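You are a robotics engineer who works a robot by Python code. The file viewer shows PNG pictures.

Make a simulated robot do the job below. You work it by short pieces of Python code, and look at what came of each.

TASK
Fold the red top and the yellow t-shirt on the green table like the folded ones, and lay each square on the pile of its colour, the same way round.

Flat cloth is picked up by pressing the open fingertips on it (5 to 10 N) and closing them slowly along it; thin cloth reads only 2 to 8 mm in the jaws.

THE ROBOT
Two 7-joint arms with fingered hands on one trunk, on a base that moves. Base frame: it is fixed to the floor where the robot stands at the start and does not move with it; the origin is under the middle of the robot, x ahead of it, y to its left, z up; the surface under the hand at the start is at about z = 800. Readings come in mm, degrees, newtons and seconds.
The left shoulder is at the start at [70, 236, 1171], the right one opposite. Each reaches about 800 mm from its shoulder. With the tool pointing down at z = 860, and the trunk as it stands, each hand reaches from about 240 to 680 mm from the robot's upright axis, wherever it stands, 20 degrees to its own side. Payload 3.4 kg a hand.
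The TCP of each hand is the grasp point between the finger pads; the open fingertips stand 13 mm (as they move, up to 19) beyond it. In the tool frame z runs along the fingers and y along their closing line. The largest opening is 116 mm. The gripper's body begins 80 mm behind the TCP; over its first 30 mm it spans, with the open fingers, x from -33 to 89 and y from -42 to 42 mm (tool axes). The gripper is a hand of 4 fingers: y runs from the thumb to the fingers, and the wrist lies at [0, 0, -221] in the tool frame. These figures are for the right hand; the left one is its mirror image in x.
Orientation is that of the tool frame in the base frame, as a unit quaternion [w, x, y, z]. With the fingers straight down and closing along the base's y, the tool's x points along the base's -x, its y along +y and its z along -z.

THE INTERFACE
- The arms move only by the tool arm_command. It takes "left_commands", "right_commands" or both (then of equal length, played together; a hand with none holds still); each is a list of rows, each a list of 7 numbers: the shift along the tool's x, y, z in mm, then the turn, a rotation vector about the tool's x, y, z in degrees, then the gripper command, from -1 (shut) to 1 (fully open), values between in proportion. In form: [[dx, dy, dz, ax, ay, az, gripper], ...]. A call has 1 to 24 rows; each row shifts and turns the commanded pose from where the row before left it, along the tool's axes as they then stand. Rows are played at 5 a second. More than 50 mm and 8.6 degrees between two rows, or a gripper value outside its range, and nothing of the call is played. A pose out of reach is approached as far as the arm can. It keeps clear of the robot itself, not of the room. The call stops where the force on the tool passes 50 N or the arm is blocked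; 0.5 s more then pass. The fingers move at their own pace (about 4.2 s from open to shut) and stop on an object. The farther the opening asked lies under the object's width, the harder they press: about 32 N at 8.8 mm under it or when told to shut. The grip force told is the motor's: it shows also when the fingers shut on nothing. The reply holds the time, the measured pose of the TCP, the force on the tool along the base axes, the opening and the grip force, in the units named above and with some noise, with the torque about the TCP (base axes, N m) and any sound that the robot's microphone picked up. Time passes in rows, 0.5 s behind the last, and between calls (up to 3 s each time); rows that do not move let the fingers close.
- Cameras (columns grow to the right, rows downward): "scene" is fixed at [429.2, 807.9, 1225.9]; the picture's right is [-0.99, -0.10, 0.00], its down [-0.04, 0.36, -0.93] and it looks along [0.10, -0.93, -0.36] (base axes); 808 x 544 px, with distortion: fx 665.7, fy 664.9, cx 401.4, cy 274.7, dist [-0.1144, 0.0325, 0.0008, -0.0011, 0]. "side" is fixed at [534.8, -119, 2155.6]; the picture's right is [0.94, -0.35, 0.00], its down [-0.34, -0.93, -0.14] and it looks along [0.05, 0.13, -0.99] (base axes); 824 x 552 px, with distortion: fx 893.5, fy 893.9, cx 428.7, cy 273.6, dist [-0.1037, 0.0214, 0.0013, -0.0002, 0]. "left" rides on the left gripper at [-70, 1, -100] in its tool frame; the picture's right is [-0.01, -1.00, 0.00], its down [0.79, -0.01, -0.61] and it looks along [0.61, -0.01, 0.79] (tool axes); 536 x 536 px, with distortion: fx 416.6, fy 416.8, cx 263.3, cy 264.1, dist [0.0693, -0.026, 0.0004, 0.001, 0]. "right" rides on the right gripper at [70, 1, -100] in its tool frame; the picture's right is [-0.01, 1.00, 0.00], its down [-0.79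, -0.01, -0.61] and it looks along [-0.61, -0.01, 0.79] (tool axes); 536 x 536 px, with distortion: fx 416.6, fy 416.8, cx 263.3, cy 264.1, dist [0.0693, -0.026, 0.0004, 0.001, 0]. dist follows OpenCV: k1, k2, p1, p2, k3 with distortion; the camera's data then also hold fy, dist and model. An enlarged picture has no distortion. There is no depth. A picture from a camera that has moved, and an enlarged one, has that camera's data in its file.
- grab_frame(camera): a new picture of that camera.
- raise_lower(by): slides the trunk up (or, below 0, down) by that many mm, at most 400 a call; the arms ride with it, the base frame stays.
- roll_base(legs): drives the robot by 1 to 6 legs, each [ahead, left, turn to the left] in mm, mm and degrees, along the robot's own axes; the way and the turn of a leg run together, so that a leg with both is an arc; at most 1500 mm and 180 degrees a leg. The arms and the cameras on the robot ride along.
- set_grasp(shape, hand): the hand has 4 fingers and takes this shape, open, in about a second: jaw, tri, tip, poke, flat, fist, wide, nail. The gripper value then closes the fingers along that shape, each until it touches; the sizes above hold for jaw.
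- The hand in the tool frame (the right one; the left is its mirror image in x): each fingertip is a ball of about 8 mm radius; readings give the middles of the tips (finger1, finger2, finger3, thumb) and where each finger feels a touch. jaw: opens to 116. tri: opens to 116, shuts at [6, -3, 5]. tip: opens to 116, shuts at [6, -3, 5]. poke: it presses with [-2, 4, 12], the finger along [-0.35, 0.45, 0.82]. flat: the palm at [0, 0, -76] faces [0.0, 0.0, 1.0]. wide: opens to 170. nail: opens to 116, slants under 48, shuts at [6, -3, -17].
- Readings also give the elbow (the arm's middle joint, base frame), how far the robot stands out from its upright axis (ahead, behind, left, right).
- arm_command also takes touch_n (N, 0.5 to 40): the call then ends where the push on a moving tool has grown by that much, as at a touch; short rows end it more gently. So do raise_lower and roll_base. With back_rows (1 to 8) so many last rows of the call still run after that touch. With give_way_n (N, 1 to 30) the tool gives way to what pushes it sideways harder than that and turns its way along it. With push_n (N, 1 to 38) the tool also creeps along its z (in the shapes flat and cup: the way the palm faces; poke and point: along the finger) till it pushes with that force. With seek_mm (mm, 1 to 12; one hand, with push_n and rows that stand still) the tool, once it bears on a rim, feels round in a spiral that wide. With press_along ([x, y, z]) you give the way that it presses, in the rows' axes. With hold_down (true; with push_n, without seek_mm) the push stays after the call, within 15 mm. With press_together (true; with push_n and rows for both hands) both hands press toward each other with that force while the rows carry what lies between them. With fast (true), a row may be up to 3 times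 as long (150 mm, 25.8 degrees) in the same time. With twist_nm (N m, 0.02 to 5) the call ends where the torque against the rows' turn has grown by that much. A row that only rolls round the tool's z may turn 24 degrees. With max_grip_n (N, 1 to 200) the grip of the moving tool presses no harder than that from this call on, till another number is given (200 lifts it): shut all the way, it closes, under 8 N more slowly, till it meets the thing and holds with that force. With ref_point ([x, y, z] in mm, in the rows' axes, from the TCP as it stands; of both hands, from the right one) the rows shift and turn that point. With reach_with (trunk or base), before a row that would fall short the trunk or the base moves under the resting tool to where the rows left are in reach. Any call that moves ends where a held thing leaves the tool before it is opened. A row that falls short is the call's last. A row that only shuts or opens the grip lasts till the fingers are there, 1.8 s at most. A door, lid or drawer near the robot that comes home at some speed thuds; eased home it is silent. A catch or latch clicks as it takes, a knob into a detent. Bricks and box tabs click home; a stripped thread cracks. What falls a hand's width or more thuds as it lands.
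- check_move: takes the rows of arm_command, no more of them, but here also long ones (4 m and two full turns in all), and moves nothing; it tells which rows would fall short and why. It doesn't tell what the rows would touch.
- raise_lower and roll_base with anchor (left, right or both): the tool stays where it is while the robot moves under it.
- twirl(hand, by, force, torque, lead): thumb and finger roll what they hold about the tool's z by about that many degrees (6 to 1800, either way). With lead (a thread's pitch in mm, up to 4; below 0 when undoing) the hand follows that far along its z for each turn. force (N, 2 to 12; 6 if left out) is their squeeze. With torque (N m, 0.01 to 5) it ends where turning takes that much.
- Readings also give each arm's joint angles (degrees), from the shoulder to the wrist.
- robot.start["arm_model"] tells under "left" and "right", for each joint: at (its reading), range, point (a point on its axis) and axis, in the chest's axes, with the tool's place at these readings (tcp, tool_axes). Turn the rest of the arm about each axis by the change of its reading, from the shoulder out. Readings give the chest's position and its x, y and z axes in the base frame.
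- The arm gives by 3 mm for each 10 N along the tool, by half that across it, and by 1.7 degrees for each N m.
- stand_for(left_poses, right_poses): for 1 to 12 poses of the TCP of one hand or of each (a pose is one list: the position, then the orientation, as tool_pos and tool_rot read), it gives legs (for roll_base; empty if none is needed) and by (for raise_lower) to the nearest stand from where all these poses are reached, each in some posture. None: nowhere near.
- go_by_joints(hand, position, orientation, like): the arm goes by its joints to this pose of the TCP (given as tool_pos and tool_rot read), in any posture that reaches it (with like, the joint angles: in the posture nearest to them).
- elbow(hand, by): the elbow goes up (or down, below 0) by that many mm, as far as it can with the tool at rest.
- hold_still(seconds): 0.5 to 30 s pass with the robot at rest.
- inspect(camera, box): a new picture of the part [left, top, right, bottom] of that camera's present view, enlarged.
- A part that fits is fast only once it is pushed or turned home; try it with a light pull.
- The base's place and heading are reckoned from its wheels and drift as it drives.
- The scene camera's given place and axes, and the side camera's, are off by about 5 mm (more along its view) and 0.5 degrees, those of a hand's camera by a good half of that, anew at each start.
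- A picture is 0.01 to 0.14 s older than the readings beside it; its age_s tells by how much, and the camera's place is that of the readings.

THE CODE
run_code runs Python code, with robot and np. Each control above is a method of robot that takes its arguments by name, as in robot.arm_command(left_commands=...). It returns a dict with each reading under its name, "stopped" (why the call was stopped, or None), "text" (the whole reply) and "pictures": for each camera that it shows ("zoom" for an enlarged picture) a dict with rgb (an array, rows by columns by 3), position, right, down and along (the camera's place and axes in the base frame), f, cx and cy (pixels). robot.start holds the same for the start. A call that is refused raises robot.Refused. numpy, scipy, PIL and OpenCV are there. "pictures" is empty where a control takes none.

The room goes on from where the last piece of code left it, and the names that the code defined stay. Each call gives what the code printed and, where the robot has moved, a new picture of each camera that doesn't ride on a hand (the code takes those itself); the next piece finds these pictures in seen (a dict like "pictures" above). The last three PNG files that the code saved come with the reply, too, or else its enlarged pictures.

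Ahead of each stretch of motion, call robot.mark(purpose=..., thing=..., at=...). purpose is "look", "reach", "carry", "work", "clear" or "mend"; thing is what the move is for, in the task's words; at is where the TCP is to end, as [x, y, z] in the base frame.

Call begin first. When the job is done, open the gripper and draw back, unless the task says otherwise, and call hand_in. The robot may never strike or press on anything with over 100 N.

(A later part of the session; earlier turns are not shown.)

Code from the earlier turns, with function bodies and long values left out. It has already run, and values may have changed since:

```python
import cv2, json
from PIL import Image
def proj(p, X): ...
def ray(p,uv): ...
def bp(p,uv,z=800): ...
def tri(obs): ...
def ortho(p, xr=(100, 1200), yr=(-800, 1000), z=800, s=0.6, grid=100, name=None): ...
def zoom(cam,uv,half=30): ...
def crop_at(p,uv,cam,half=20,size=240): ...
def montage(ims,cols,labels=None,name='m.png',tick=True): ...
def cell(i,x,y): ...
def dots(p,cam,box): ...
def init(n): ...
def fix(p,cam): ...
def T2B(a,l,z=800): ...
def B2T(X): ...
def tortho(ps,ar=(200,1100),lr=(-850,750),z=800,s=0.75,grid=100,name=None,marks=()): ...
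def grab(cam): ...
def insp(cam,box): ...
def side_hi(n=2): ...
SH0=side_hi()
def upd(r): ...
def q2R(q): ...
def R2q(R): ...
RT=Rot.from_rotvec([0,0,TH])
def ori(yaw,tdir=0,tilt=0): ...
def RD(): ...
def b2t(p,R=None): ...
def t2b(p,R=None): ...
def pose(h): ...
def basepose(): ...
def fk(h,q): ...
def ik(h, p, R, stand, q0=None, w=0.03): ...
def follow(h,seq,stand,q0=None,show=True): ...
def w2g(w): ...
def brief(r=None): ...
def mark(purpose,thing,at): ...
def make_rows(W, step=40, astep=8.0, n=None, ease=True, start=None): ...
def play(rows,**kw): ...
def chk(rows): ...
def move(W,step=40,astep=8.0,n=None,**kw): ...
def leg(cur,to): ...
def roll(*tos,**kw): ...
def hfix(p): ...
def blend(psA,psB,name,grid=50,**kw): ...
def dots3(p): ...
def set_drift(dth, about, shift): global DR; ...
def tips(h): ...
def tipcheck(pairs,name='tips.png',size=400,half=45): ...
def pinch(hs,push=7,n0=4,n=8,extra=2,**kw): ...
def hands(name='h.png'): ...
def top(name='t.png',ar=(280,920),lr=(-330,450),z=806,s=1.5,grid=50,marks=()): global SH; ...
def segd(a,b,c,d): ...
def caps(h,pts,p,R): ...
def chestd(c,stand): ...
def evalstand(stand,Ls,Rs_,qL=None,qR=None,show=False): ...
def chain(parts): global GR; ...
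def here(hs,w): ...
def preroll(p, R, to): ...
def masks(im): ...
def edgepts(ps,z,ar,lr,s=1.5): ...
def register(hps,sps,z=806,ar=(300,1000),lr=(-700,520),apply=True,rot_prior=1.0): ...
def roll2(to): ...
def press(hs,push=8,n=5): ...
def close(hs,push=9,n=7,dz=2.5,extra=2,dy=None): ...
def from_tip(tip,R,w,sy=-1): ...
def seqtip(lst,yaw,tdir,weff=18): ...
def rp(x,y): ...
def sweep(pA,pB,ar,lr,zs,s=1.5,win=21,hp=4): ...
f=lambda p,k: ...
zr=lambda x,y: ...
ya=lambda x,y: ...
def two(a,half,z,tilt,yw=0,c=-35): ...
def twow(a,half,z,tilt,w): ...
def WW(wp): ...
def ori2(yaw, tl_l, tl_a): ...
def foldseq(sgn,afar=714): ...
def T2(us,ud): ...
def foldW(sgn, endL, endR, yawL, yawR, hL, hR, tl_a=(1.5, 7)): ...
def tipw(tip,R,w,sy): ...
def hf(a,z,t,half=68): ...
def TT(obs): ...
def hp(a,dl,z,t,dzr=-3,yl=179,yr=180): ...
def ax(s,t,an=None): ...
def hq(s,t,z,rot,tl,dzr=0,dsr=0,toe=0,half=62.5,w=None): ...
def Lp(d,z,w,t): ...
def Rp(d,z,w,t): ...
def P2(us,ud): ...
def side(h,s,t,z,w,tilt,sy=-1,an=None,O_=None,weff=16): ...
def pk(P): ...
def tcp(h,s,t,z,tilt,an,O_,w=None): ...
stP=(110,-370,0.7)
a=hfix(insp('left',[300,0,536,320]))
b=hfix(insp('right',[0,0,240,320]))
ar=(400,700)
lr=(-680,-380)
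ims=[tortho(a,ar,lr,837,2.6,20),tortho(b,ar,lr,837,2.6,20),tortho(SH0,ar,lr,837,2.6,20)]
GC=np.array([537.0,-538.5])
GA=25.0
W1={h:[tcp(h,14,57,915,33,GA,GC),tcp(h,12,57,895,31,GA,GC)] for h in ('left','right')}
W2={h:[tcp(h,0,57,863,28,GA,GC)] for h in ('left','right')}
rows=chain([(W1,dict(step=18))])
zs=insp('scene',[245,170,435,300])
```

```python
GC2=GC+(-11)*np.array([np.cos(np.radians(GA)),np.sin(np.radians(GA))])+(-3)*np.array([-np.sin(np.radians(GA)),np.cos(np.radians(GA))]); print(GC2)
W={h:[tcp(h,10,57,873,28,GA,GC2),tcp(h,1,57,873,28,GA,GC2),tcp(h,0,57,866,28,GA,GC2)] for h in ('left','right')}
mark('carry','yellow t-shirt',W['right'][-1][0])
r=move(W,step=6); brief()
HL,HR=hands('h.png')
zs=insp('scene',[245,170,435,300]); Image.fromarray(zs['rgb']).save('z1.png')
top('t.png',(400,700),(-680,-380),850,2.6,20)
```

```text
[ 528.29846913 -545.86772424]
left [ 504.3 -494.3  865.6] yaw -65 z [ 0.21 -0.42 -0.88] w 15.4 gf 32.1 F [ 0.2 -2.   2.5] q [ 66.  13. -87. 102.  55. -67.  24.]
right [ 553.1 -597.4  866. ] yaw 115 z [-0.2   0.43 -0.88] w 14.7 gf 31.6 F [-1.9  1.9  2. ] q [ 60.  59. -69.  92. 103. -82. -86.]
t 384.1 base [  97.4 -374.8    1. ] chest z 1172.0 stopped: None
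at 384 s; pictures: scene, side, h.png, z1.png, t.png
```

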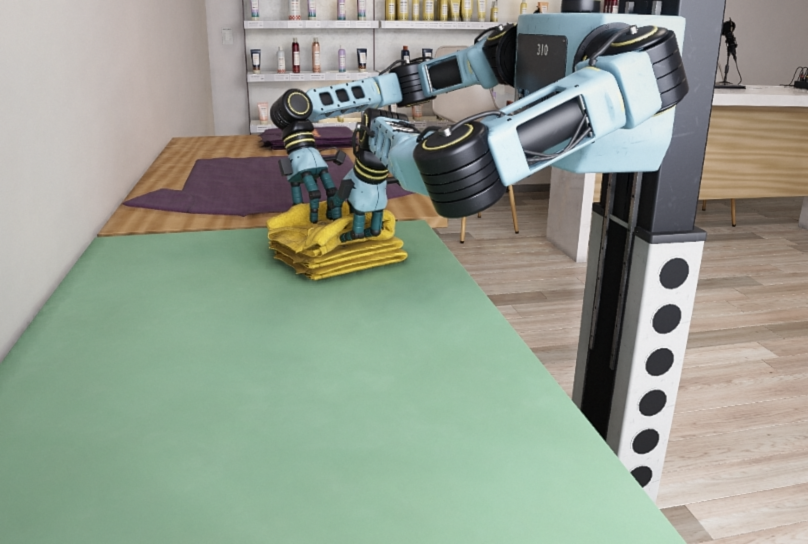

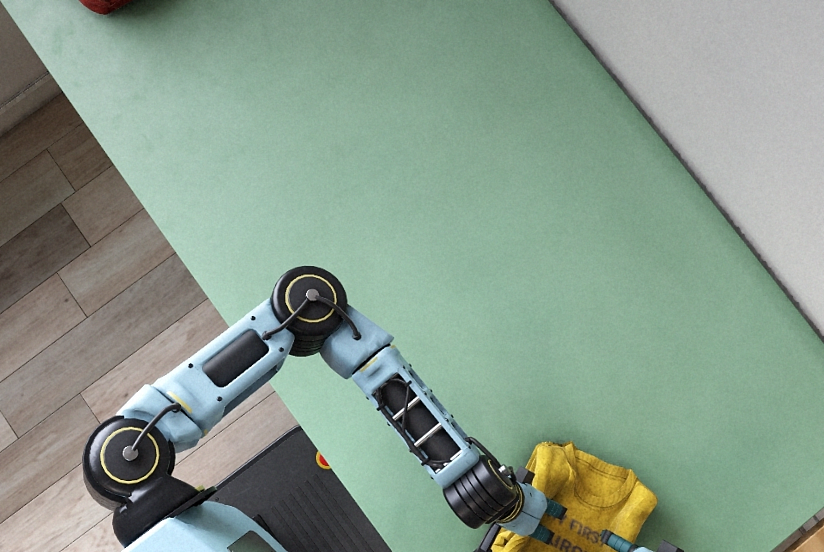

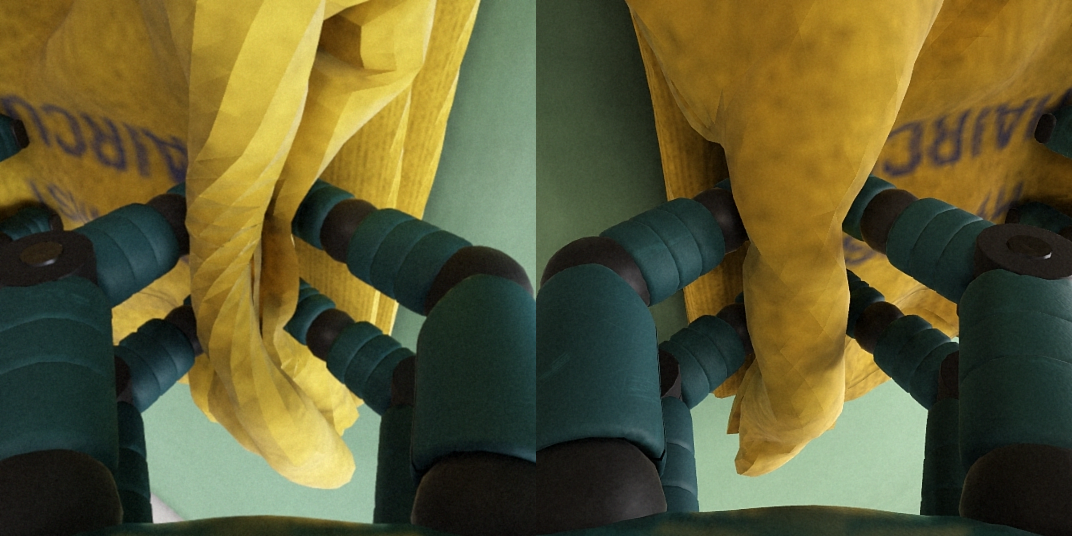

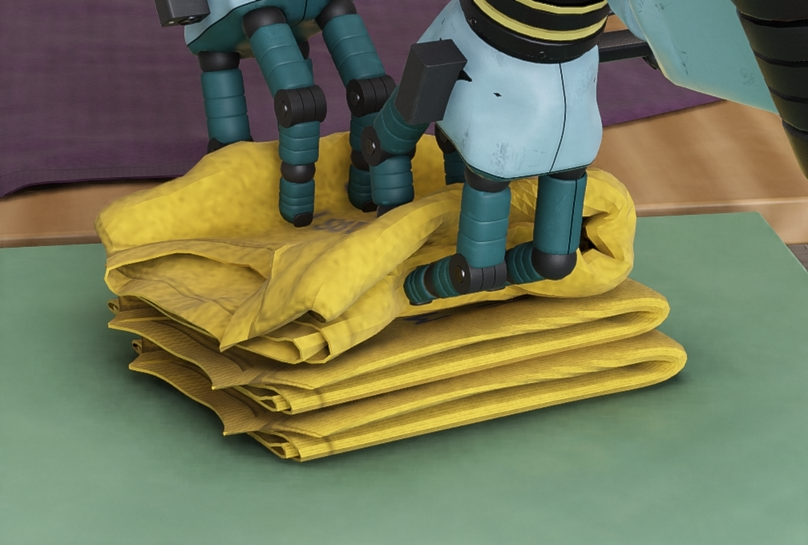

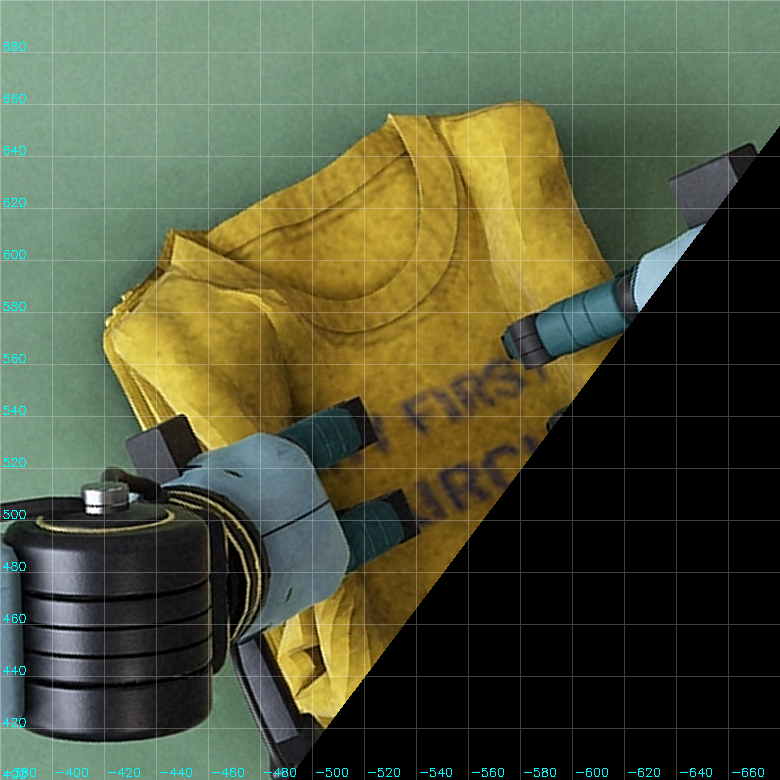

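```python
O=GC2.copy(); AN=GA
for h in ('left','right'): print(h,[pk(t).tolist() for t in tips(h)])
def both(*a): return {h:side(h,*a) for h in ('left','right')}
def SW(lst): return {h:[side(h,*x) for x in lst] for h in ('left','right')}
GR={'left':w2g(10),'right':w2g(10)}
rows=chain([(SW([(0,66,859,16,27)]),dict(n=2,ease=False)),(SW([(0,97,857,46,20)]),dict(n=7,ease=False)),
            (SW([(0,122,857,52,15),(0,142,858,52,13)]),dict(n=7,ease=False)),
            (SW([(-2,150,900,56,14),(-20,160,965,64,16)]),dict(step=22))])
chk(rows)
```

```text
left [[-19.0, 44.0, 869.0], [19.0, 45.0, 869.0], [19.0, 64.0, 862.0], [-18.0, 64.0, 861.0]]
right [[-19.0, -48.0, 869.0], [19.0, -46.0, 869.0], [19.0, -63.0, 861.0], [-18.0, -64.0, 859.0]]
22 rows; every row is in reach
left fingertips at the last pose, as now bent (base frame): [[571.0, -290.0, 981.0], [599.0, -264.0, 981.0], [585.0, -250.0, 977.0], [558.0, -275.0, 977.0]]
right fingertips at the last pose, as now bent (base frame): [[722.0, -455.0, 981.0], [748.0, -427.0, 981.0], [761.0, -441.0, 977.0], [735.0, -468.0, 976.0]]
at 384 s; pictures: scene, side
```

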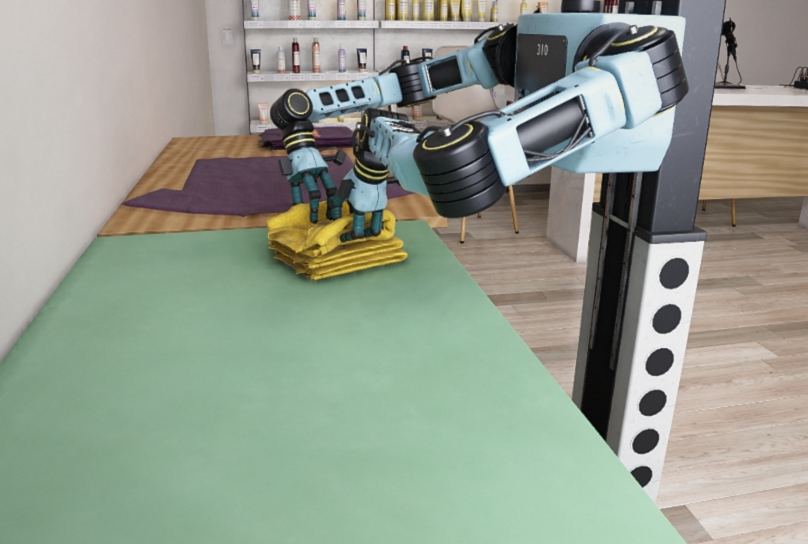

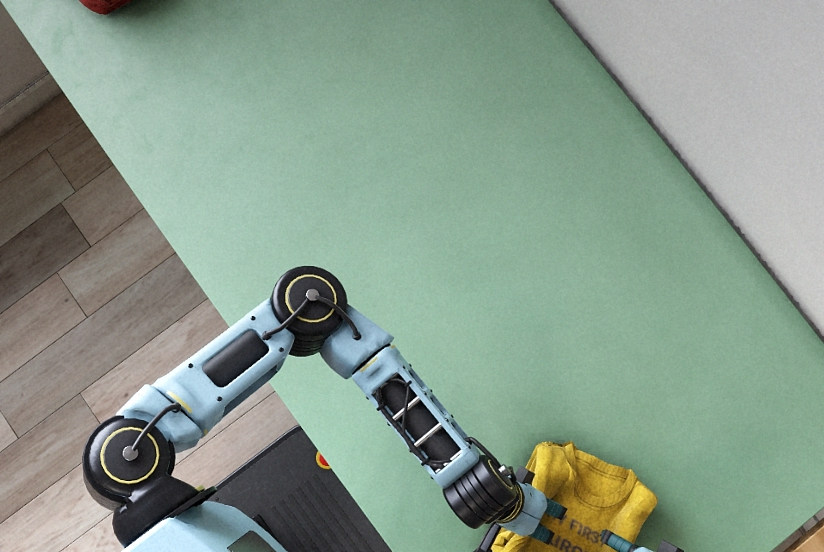

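```python
mark('clear','yellow t-shirt',side('right',-20,160,965,64,16)[0])
r=play(rows); brief()
HL,HR=hands('h.png')
zs=insp('scene',[245,170,435,300]); Image.fromarray(zs['rgb']).save('z1.png')
top('t.png',(400,700),(-680,-380),865,2.6,20)
```

```text
left [ 459.1 -442.4  980.1] yaw -65 z [ 0.11 -0.25 -0.96] w 63.4 gf 0.1 F [-0.6 -0.5 -0.3] q [ 79.  15. -77. 113.  76. -90.  29.]
right [ 561.5 -666.1  981. ] yaw 115 z [-0.11  0.25 -0.96] w 63.1 gf 0.1 F [-0.6 -0.   0.8] q [ 74.  66. -66.  98. 100. -98. -82.]
t 389.5 base [  97.4 -374.8    1. ] chest z 1171.9 stopped: None
at 389 s; pictures: scene, side, h.png, z1.png, t.png
```

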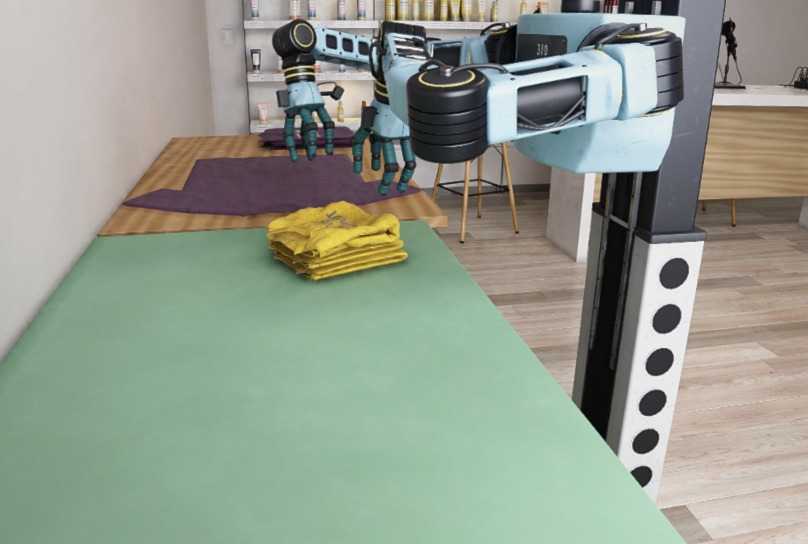

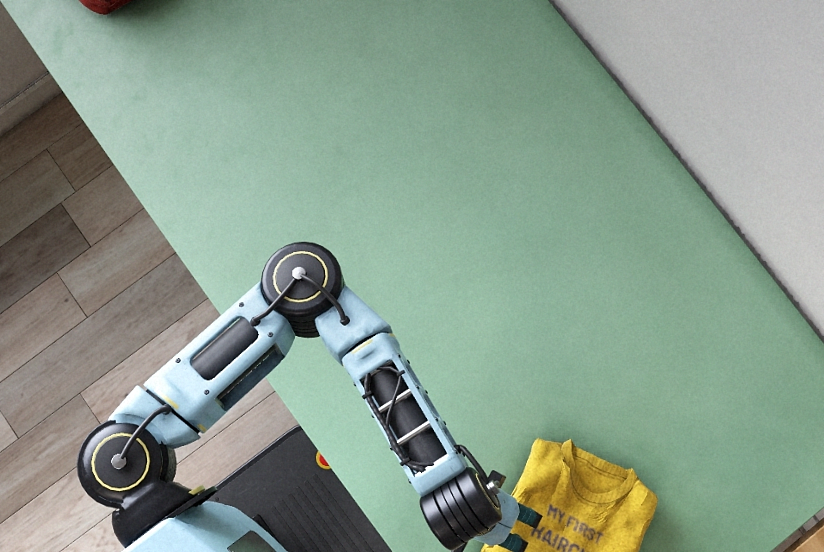

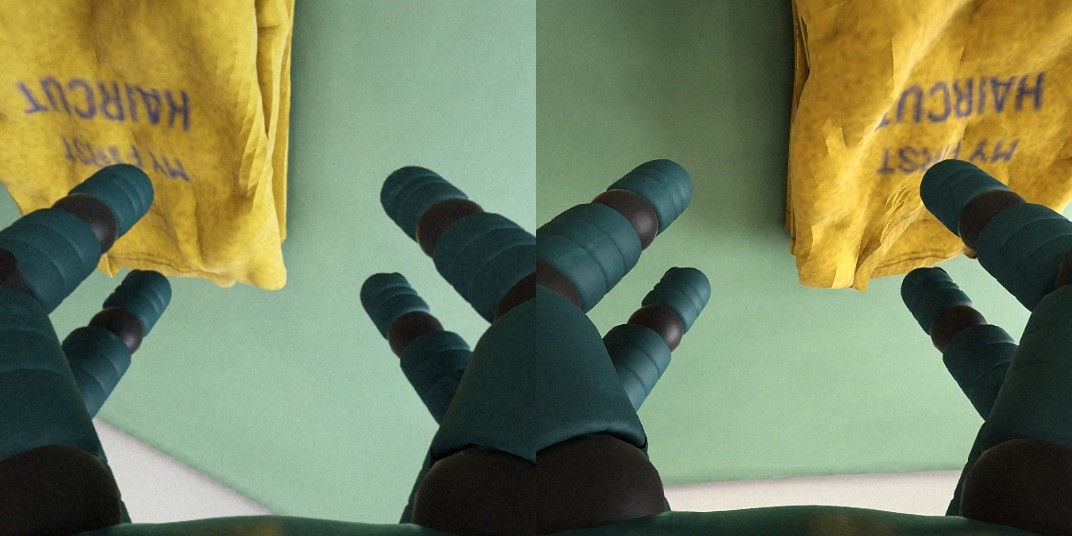

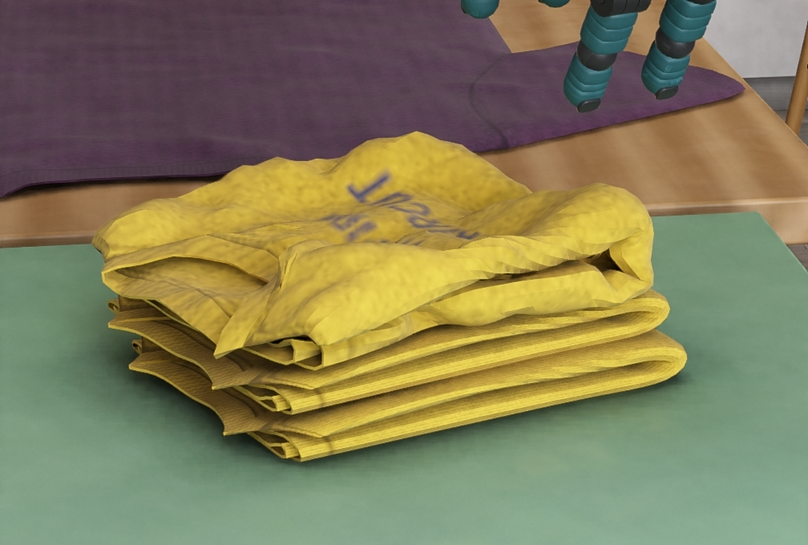

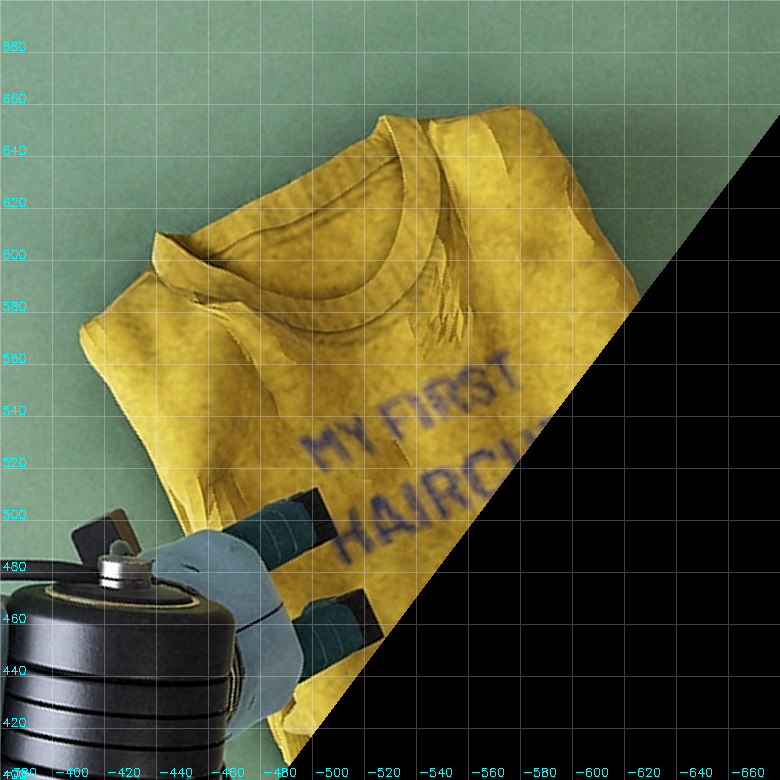

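```python
a=hfix(insp('left',[0,0,320,320])); b=hfix(insp('right',[216,0,536,320]))
montage([cv2.resize(z['rgb'],(800,800),interpolation=cv2.INTER_CUBIC) for z in (a,b)],2,name='z2.png',tick=False)
ar=(400,700); lr=(-680,-380)
ims=[tortho(HL,ar,lr,862,2.4,20),tortho(HR,ar,lr,862,2.4,20)]
montage(ims,2,['L','R'],'o.png',tick=False)
O=np.array([542,-536.]); AN=25.3
# heights of the silhouette in the scene view, for assumed lateral places
for uv in [(415,132),(280,158),(610,185),(160,200),(300,243)]:
    print(uv,[(z,pk(RT.inv().apply(bp(zs,uv,z))).tolist()[:2]) for z in (870,880,890,900)])
```

```text
(415, 132) [(870, [-101.0, -133.0]), (880, [-82.0, -100.0]), (890, [-62.0, -67.0]), (900, [-42.0, -34.0])]
(280, 158) [(870, [-22.0, -127.0]), (880, [-4.0, -94.0]), (890, [13.0, -61.0]), (900, [31.0, -28.0])]
(610, 185) [(870, [-126.0, 2.0]), (880, [-106.0, 31.0]), (890, [-86.0, 61.0]), (900, [-65.0, 90.0])]
(160, 200) [(870, [59.0, -93.0]), (880, [74.0, -61.0]), (890, [89.0, -29.0]), (900, [104.0, 3.0])]
(300, 243) [(870, [39.0, 3.0]), (880, [55.0, 32.0]), (890, [70.0, 61.0]), (900, [86.0, 90.0])]
at 389 s; pictures: z2.png, o.png
```

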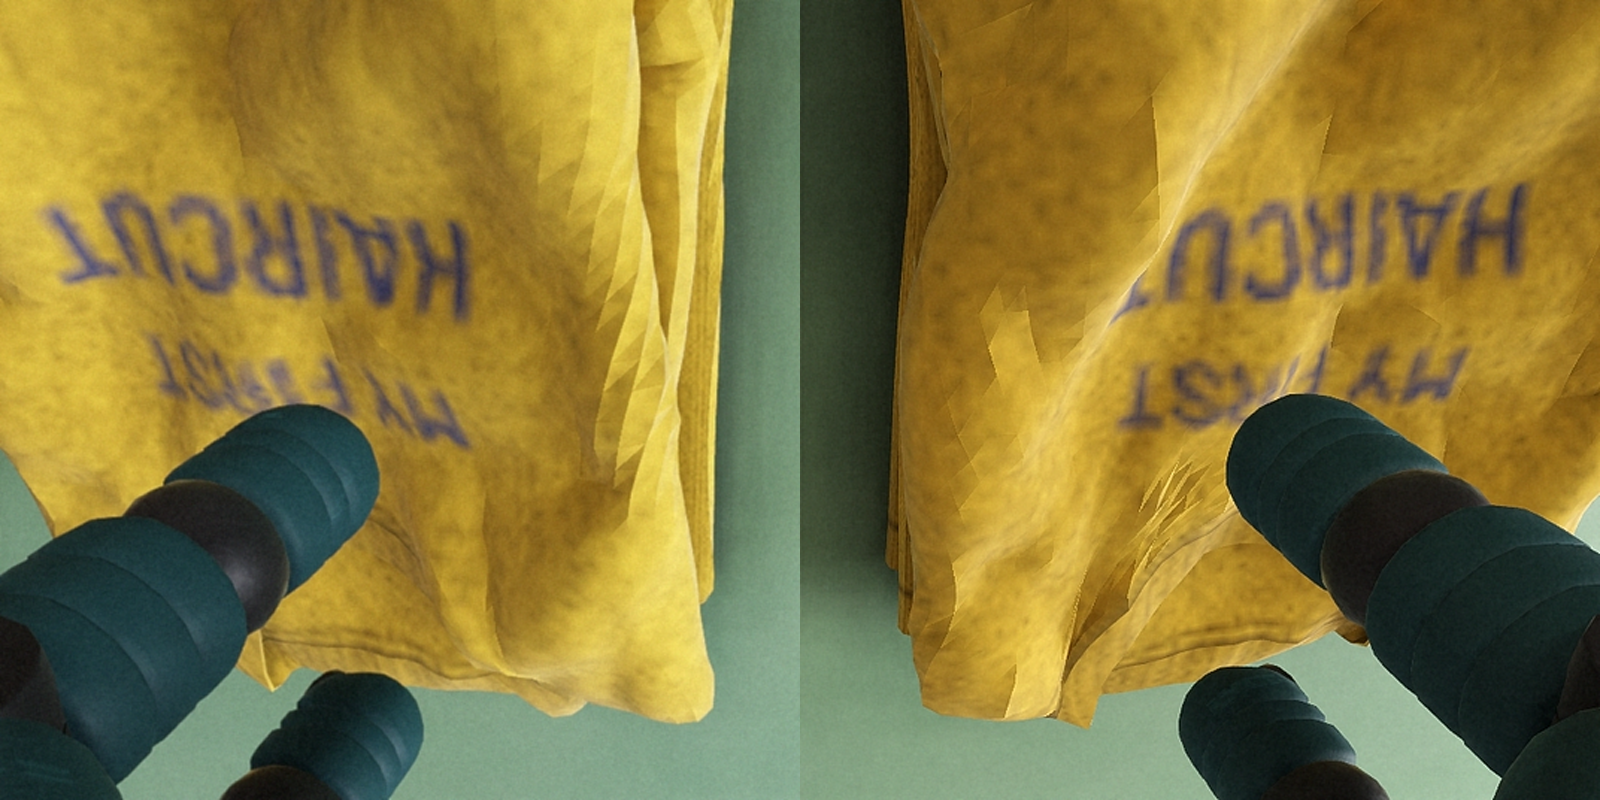

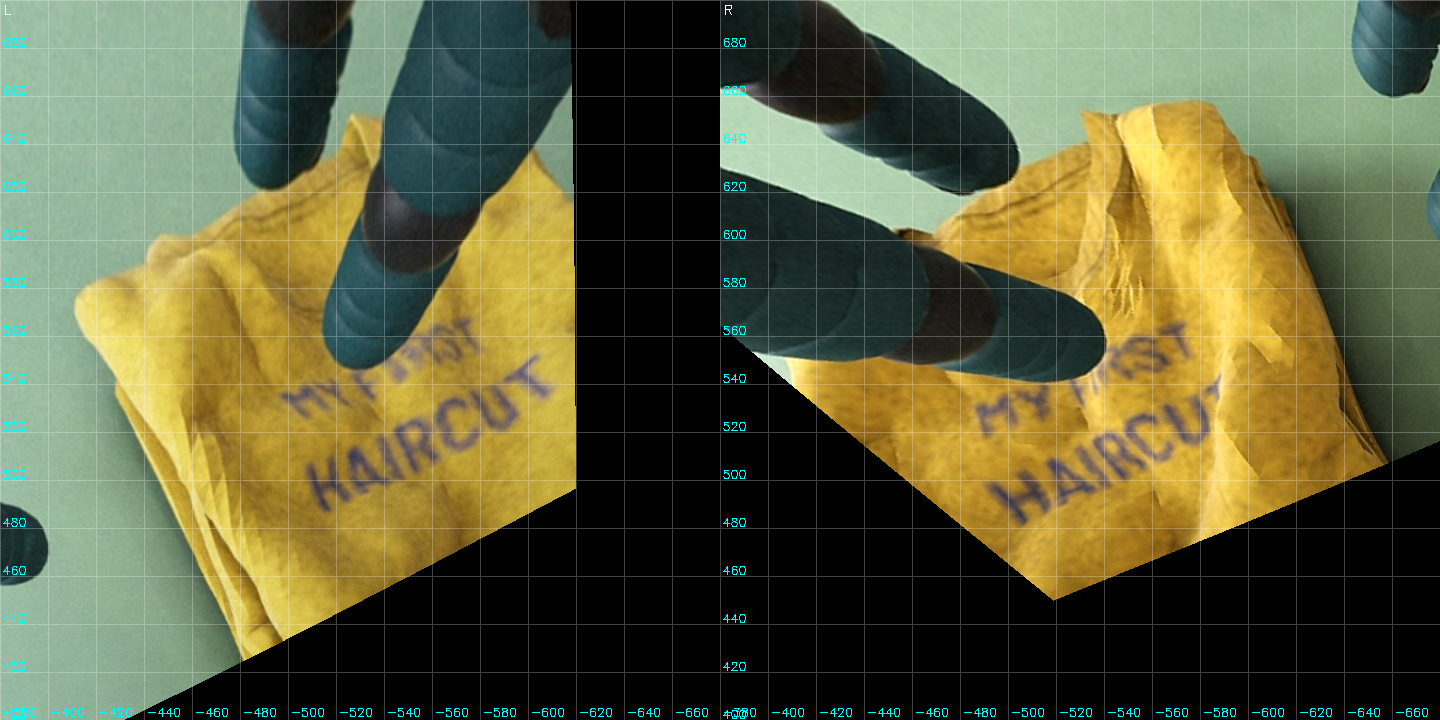

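```python
P1={'left':[side('left',-58,64,925,64,16,1),side('left',-62,62,876,64,16,1)],'right':[side('right',-52,64,925,64,16,1),side('right',-55,62,874,64,16,1)]}
rows=chain([(P1,dict(step=18))]); print(evalstand((*basepose(),1172),[x[:2] for x in P1['left']],[x[:2] for x in P1['right']]))
mark('work','yellow t-shirt',P1['right'][-1][0])
r=play(rows); brief()
zs=insp('scene',[245,170,435,300]); Image.fromarray(zs['rgb']).save('z1.png')
HL,HR=hands('h.png')
```

```text
(np.float64(0.0), 120, 71, 101, 110)
left [ 442.3 -470.9  869.7] yaw -65 z [ 0.12 -0.25 -0.96] w 63.4 gf 0.2 F [-0.9 -0.7  0.3] q [ 69.  11. -90. 109.  61. -79.  32.]
right [ 535.  -651.6  867.3] yaw 115 z [-0.12  0.25 -0.96] w 63.1 gf 0.0 F [-0.6 -0.1  1.3] q [ 63.  68. -73. 102.  95. -81. -83.]
t 391.4 base [  97.4 -374.8    1. ] chest z 1171.8 stopped: None
at 392 s; pictures: scene, side, z1.png, h.png
```

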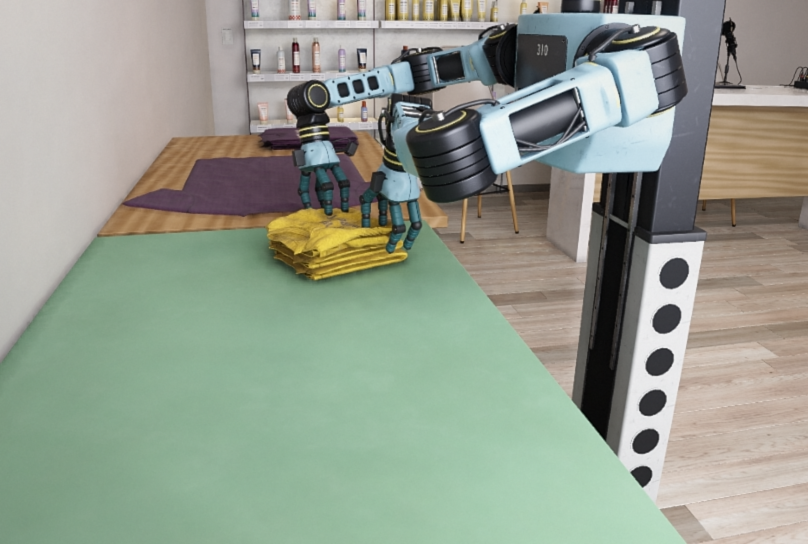

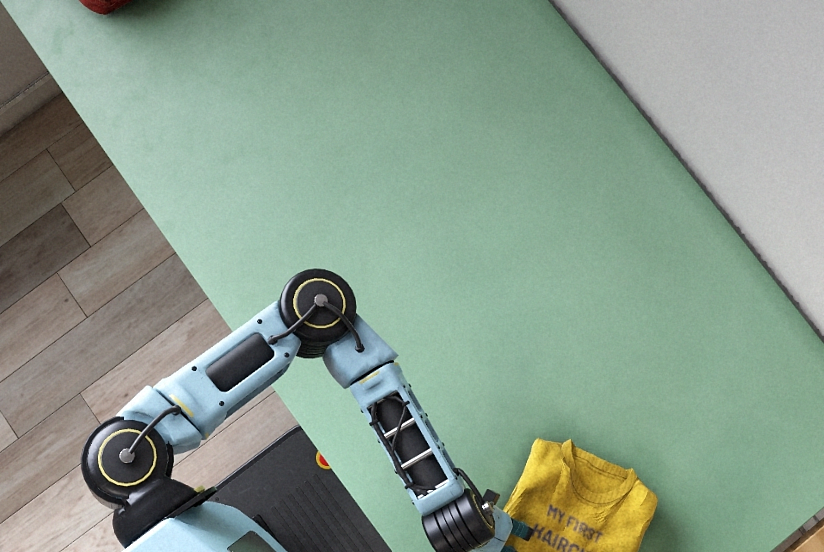

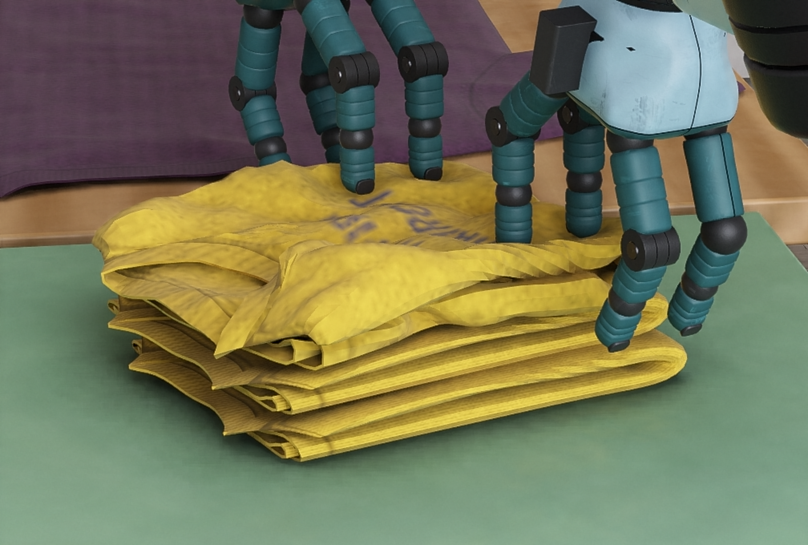

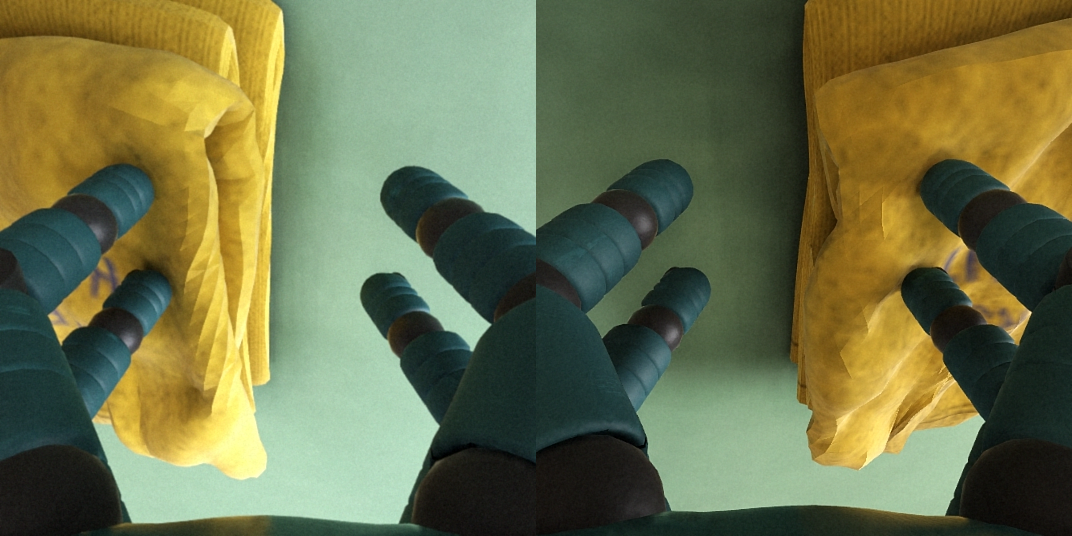

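```python
def q(p,uv,z): return pk(RT.inv().apply(bp(p,uv,z))).tolist()
print('pkg fold L',q(HL,(235,88),860),q(HL,(120,42),860),q(HL,(10,37),860))
print('pile top fold L',q(HL,(225,22),832),q(HL,(170,2),832),' lower',q(HL,(278,5),810))
print('pkg fold R',q(HR,(826-536,82),858),q(HR,(950-536,48),858),q(HR,(1065-536,18),858))
print('pile R',q(HR,(808-536,4),832),q(HR,(803-536,150),832))
print('pkg right edge',q(HR,(818-536,130),858),q(HR,(835-536,225),858),q(HR,(806-536,330),862))
print('pkg left edge',q(HL,(257,120),850),q(HL,(250,330),850))
```

```text
pkg fold L [-102.0, 89.0, 860.0] [-111.0, 59.0, 860.0] [-109.0, 25.0, 860.0]
pile top fold L [-112.0, 77.0, 832.0] [-117.0, 60.0, 832.0]  lower [-115.0, 87.0, 810.0]
pkg fold R [-97.0, -92.0, 858.0] [-103.0, -58.0, 858.0] [-107.0, -25.0, 858.0]
pile R [-111.0, -88.0, 832.0] [-69.0, -90.0, 832.0]
pkg right edge [-85.0, -93.0, 858.0] [-54.0, -87.0, 858.0] [-14.0, -98.0, 862.0]
pkg left edge [-92.0, 92.0, 850.0] [-4.0, 89.0, 850.0]
at 392 s; pictures: none, as the robot has not moved
```

```python
pl,Rl=pose('left'); pr,Rr=pose('right')
W={'left':[(pl+[0,2,40],Rl,66),((420,-410,960),ori(-70,-70,10),85),((385,-330,1000),ori(-78,-78,5),110)],
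   'right':[(pr+[0,-2,40],Rr,66),((490,-668,960),ori(110,110,12),85),((400,-680,1000),ori(102,102,8),110)]}
rows,seq=make_rows(W,step=20); print(evalstand((*basepose(),1172),seq['left'],seq['right']))
mark('clear','yellow t-shirt',(400,-680,1000))
r=play(rows); brief()
zs=insp('scene',[245,170,435,300]); Image.fromarray(zs['rgb']).save('z1.png')
HL,HR=hands('h.png')
zr=insp('side',[40,0,190,60]); zy=insp('side',[470,420,680,552])
montage([cv2.resize(z['rgb'],(808,545)) for z in (zr,zy)],2,name='z2.png',tick=False)
```

```text
(np.float64(0.0), 119, 18, 101, 138)
left [ 385.8 -330.4 1000.2] yaw -78 z [ 0.02 -0.08 -1.  ] w 111.5 gf 0.1 F [-0.2 -0.3 -0.2] q [  81.   30.  -72.  134.   91. -101.   23.]
right [ 400.4 -679.5 1000.1] yaw 102 z [-0.03  0.14 -0.99] w 111.1 gf 0.0 F [-0.5 -0.4  0.3] q [ 72. 101. -62. 139. 107. -90. -61.]
t 394.5 base [  97.4 -374.8    1. ] chest z 1171.4 stopped: None
at 394 s; pictures: scene, side, z1.png, h.png, z2.png
```

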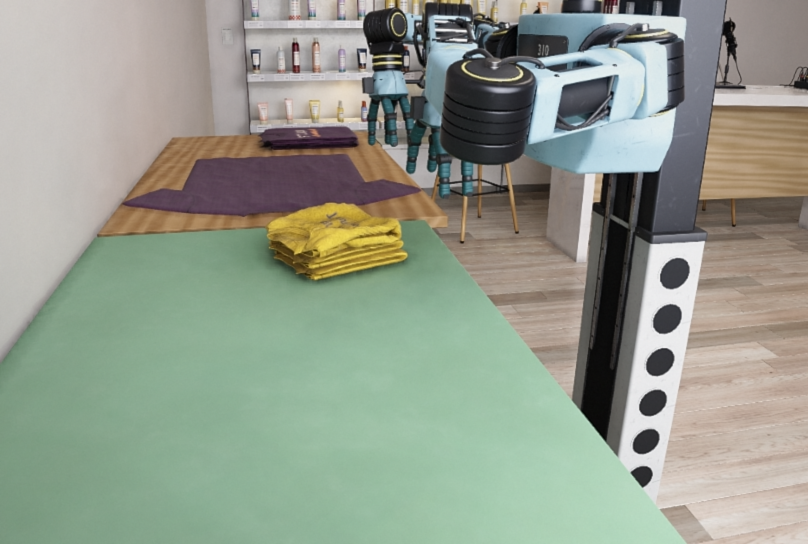

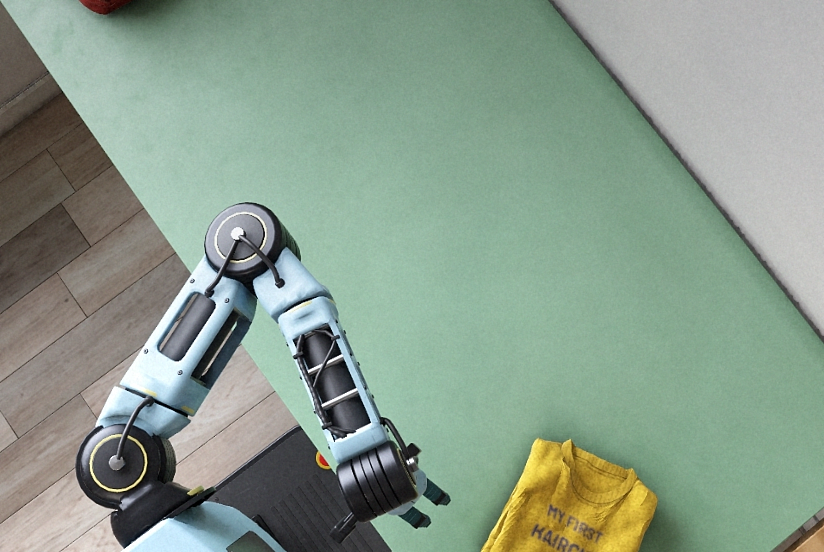

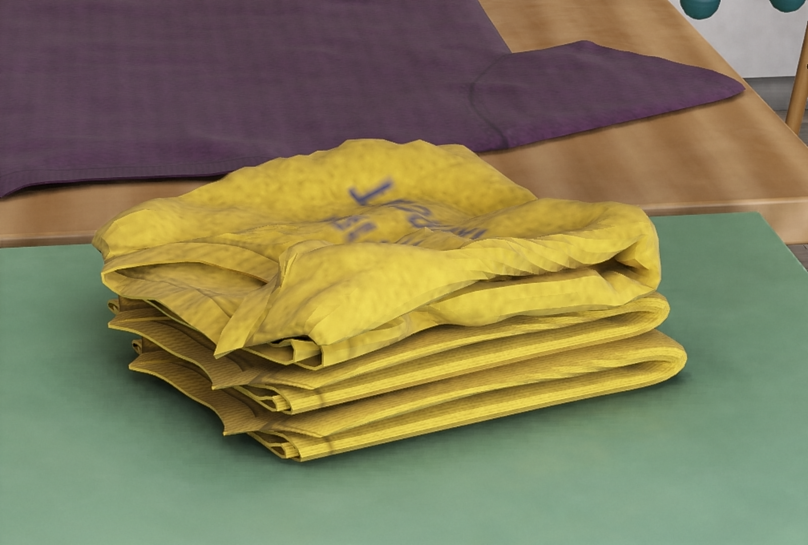

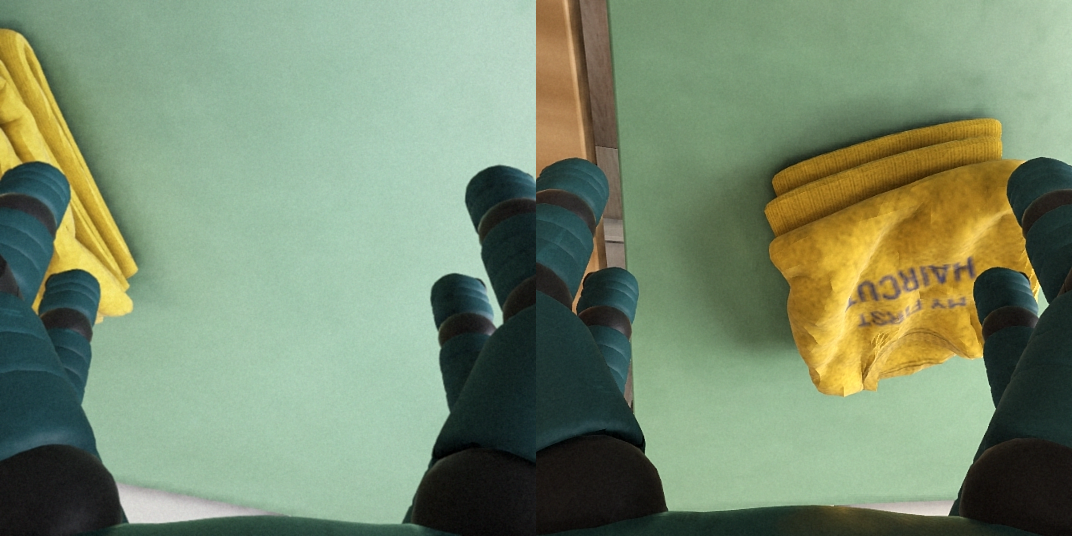

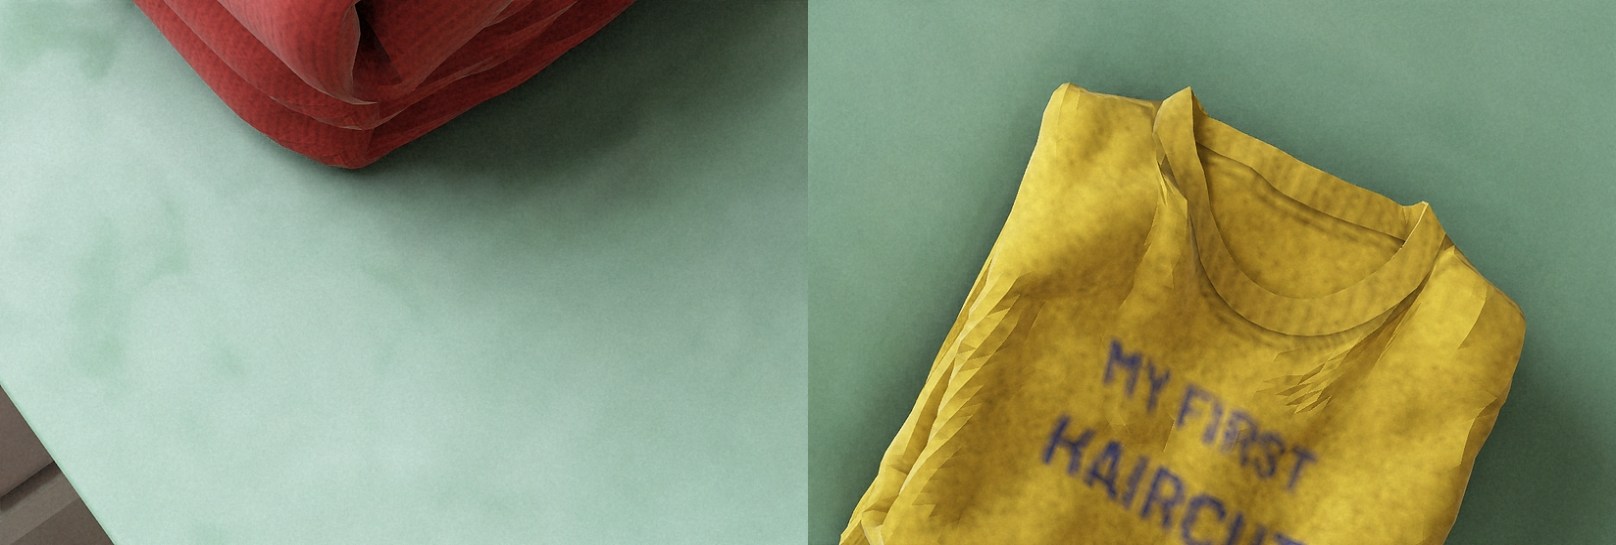

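Request:
hand_in()

```text
Handed in.
```

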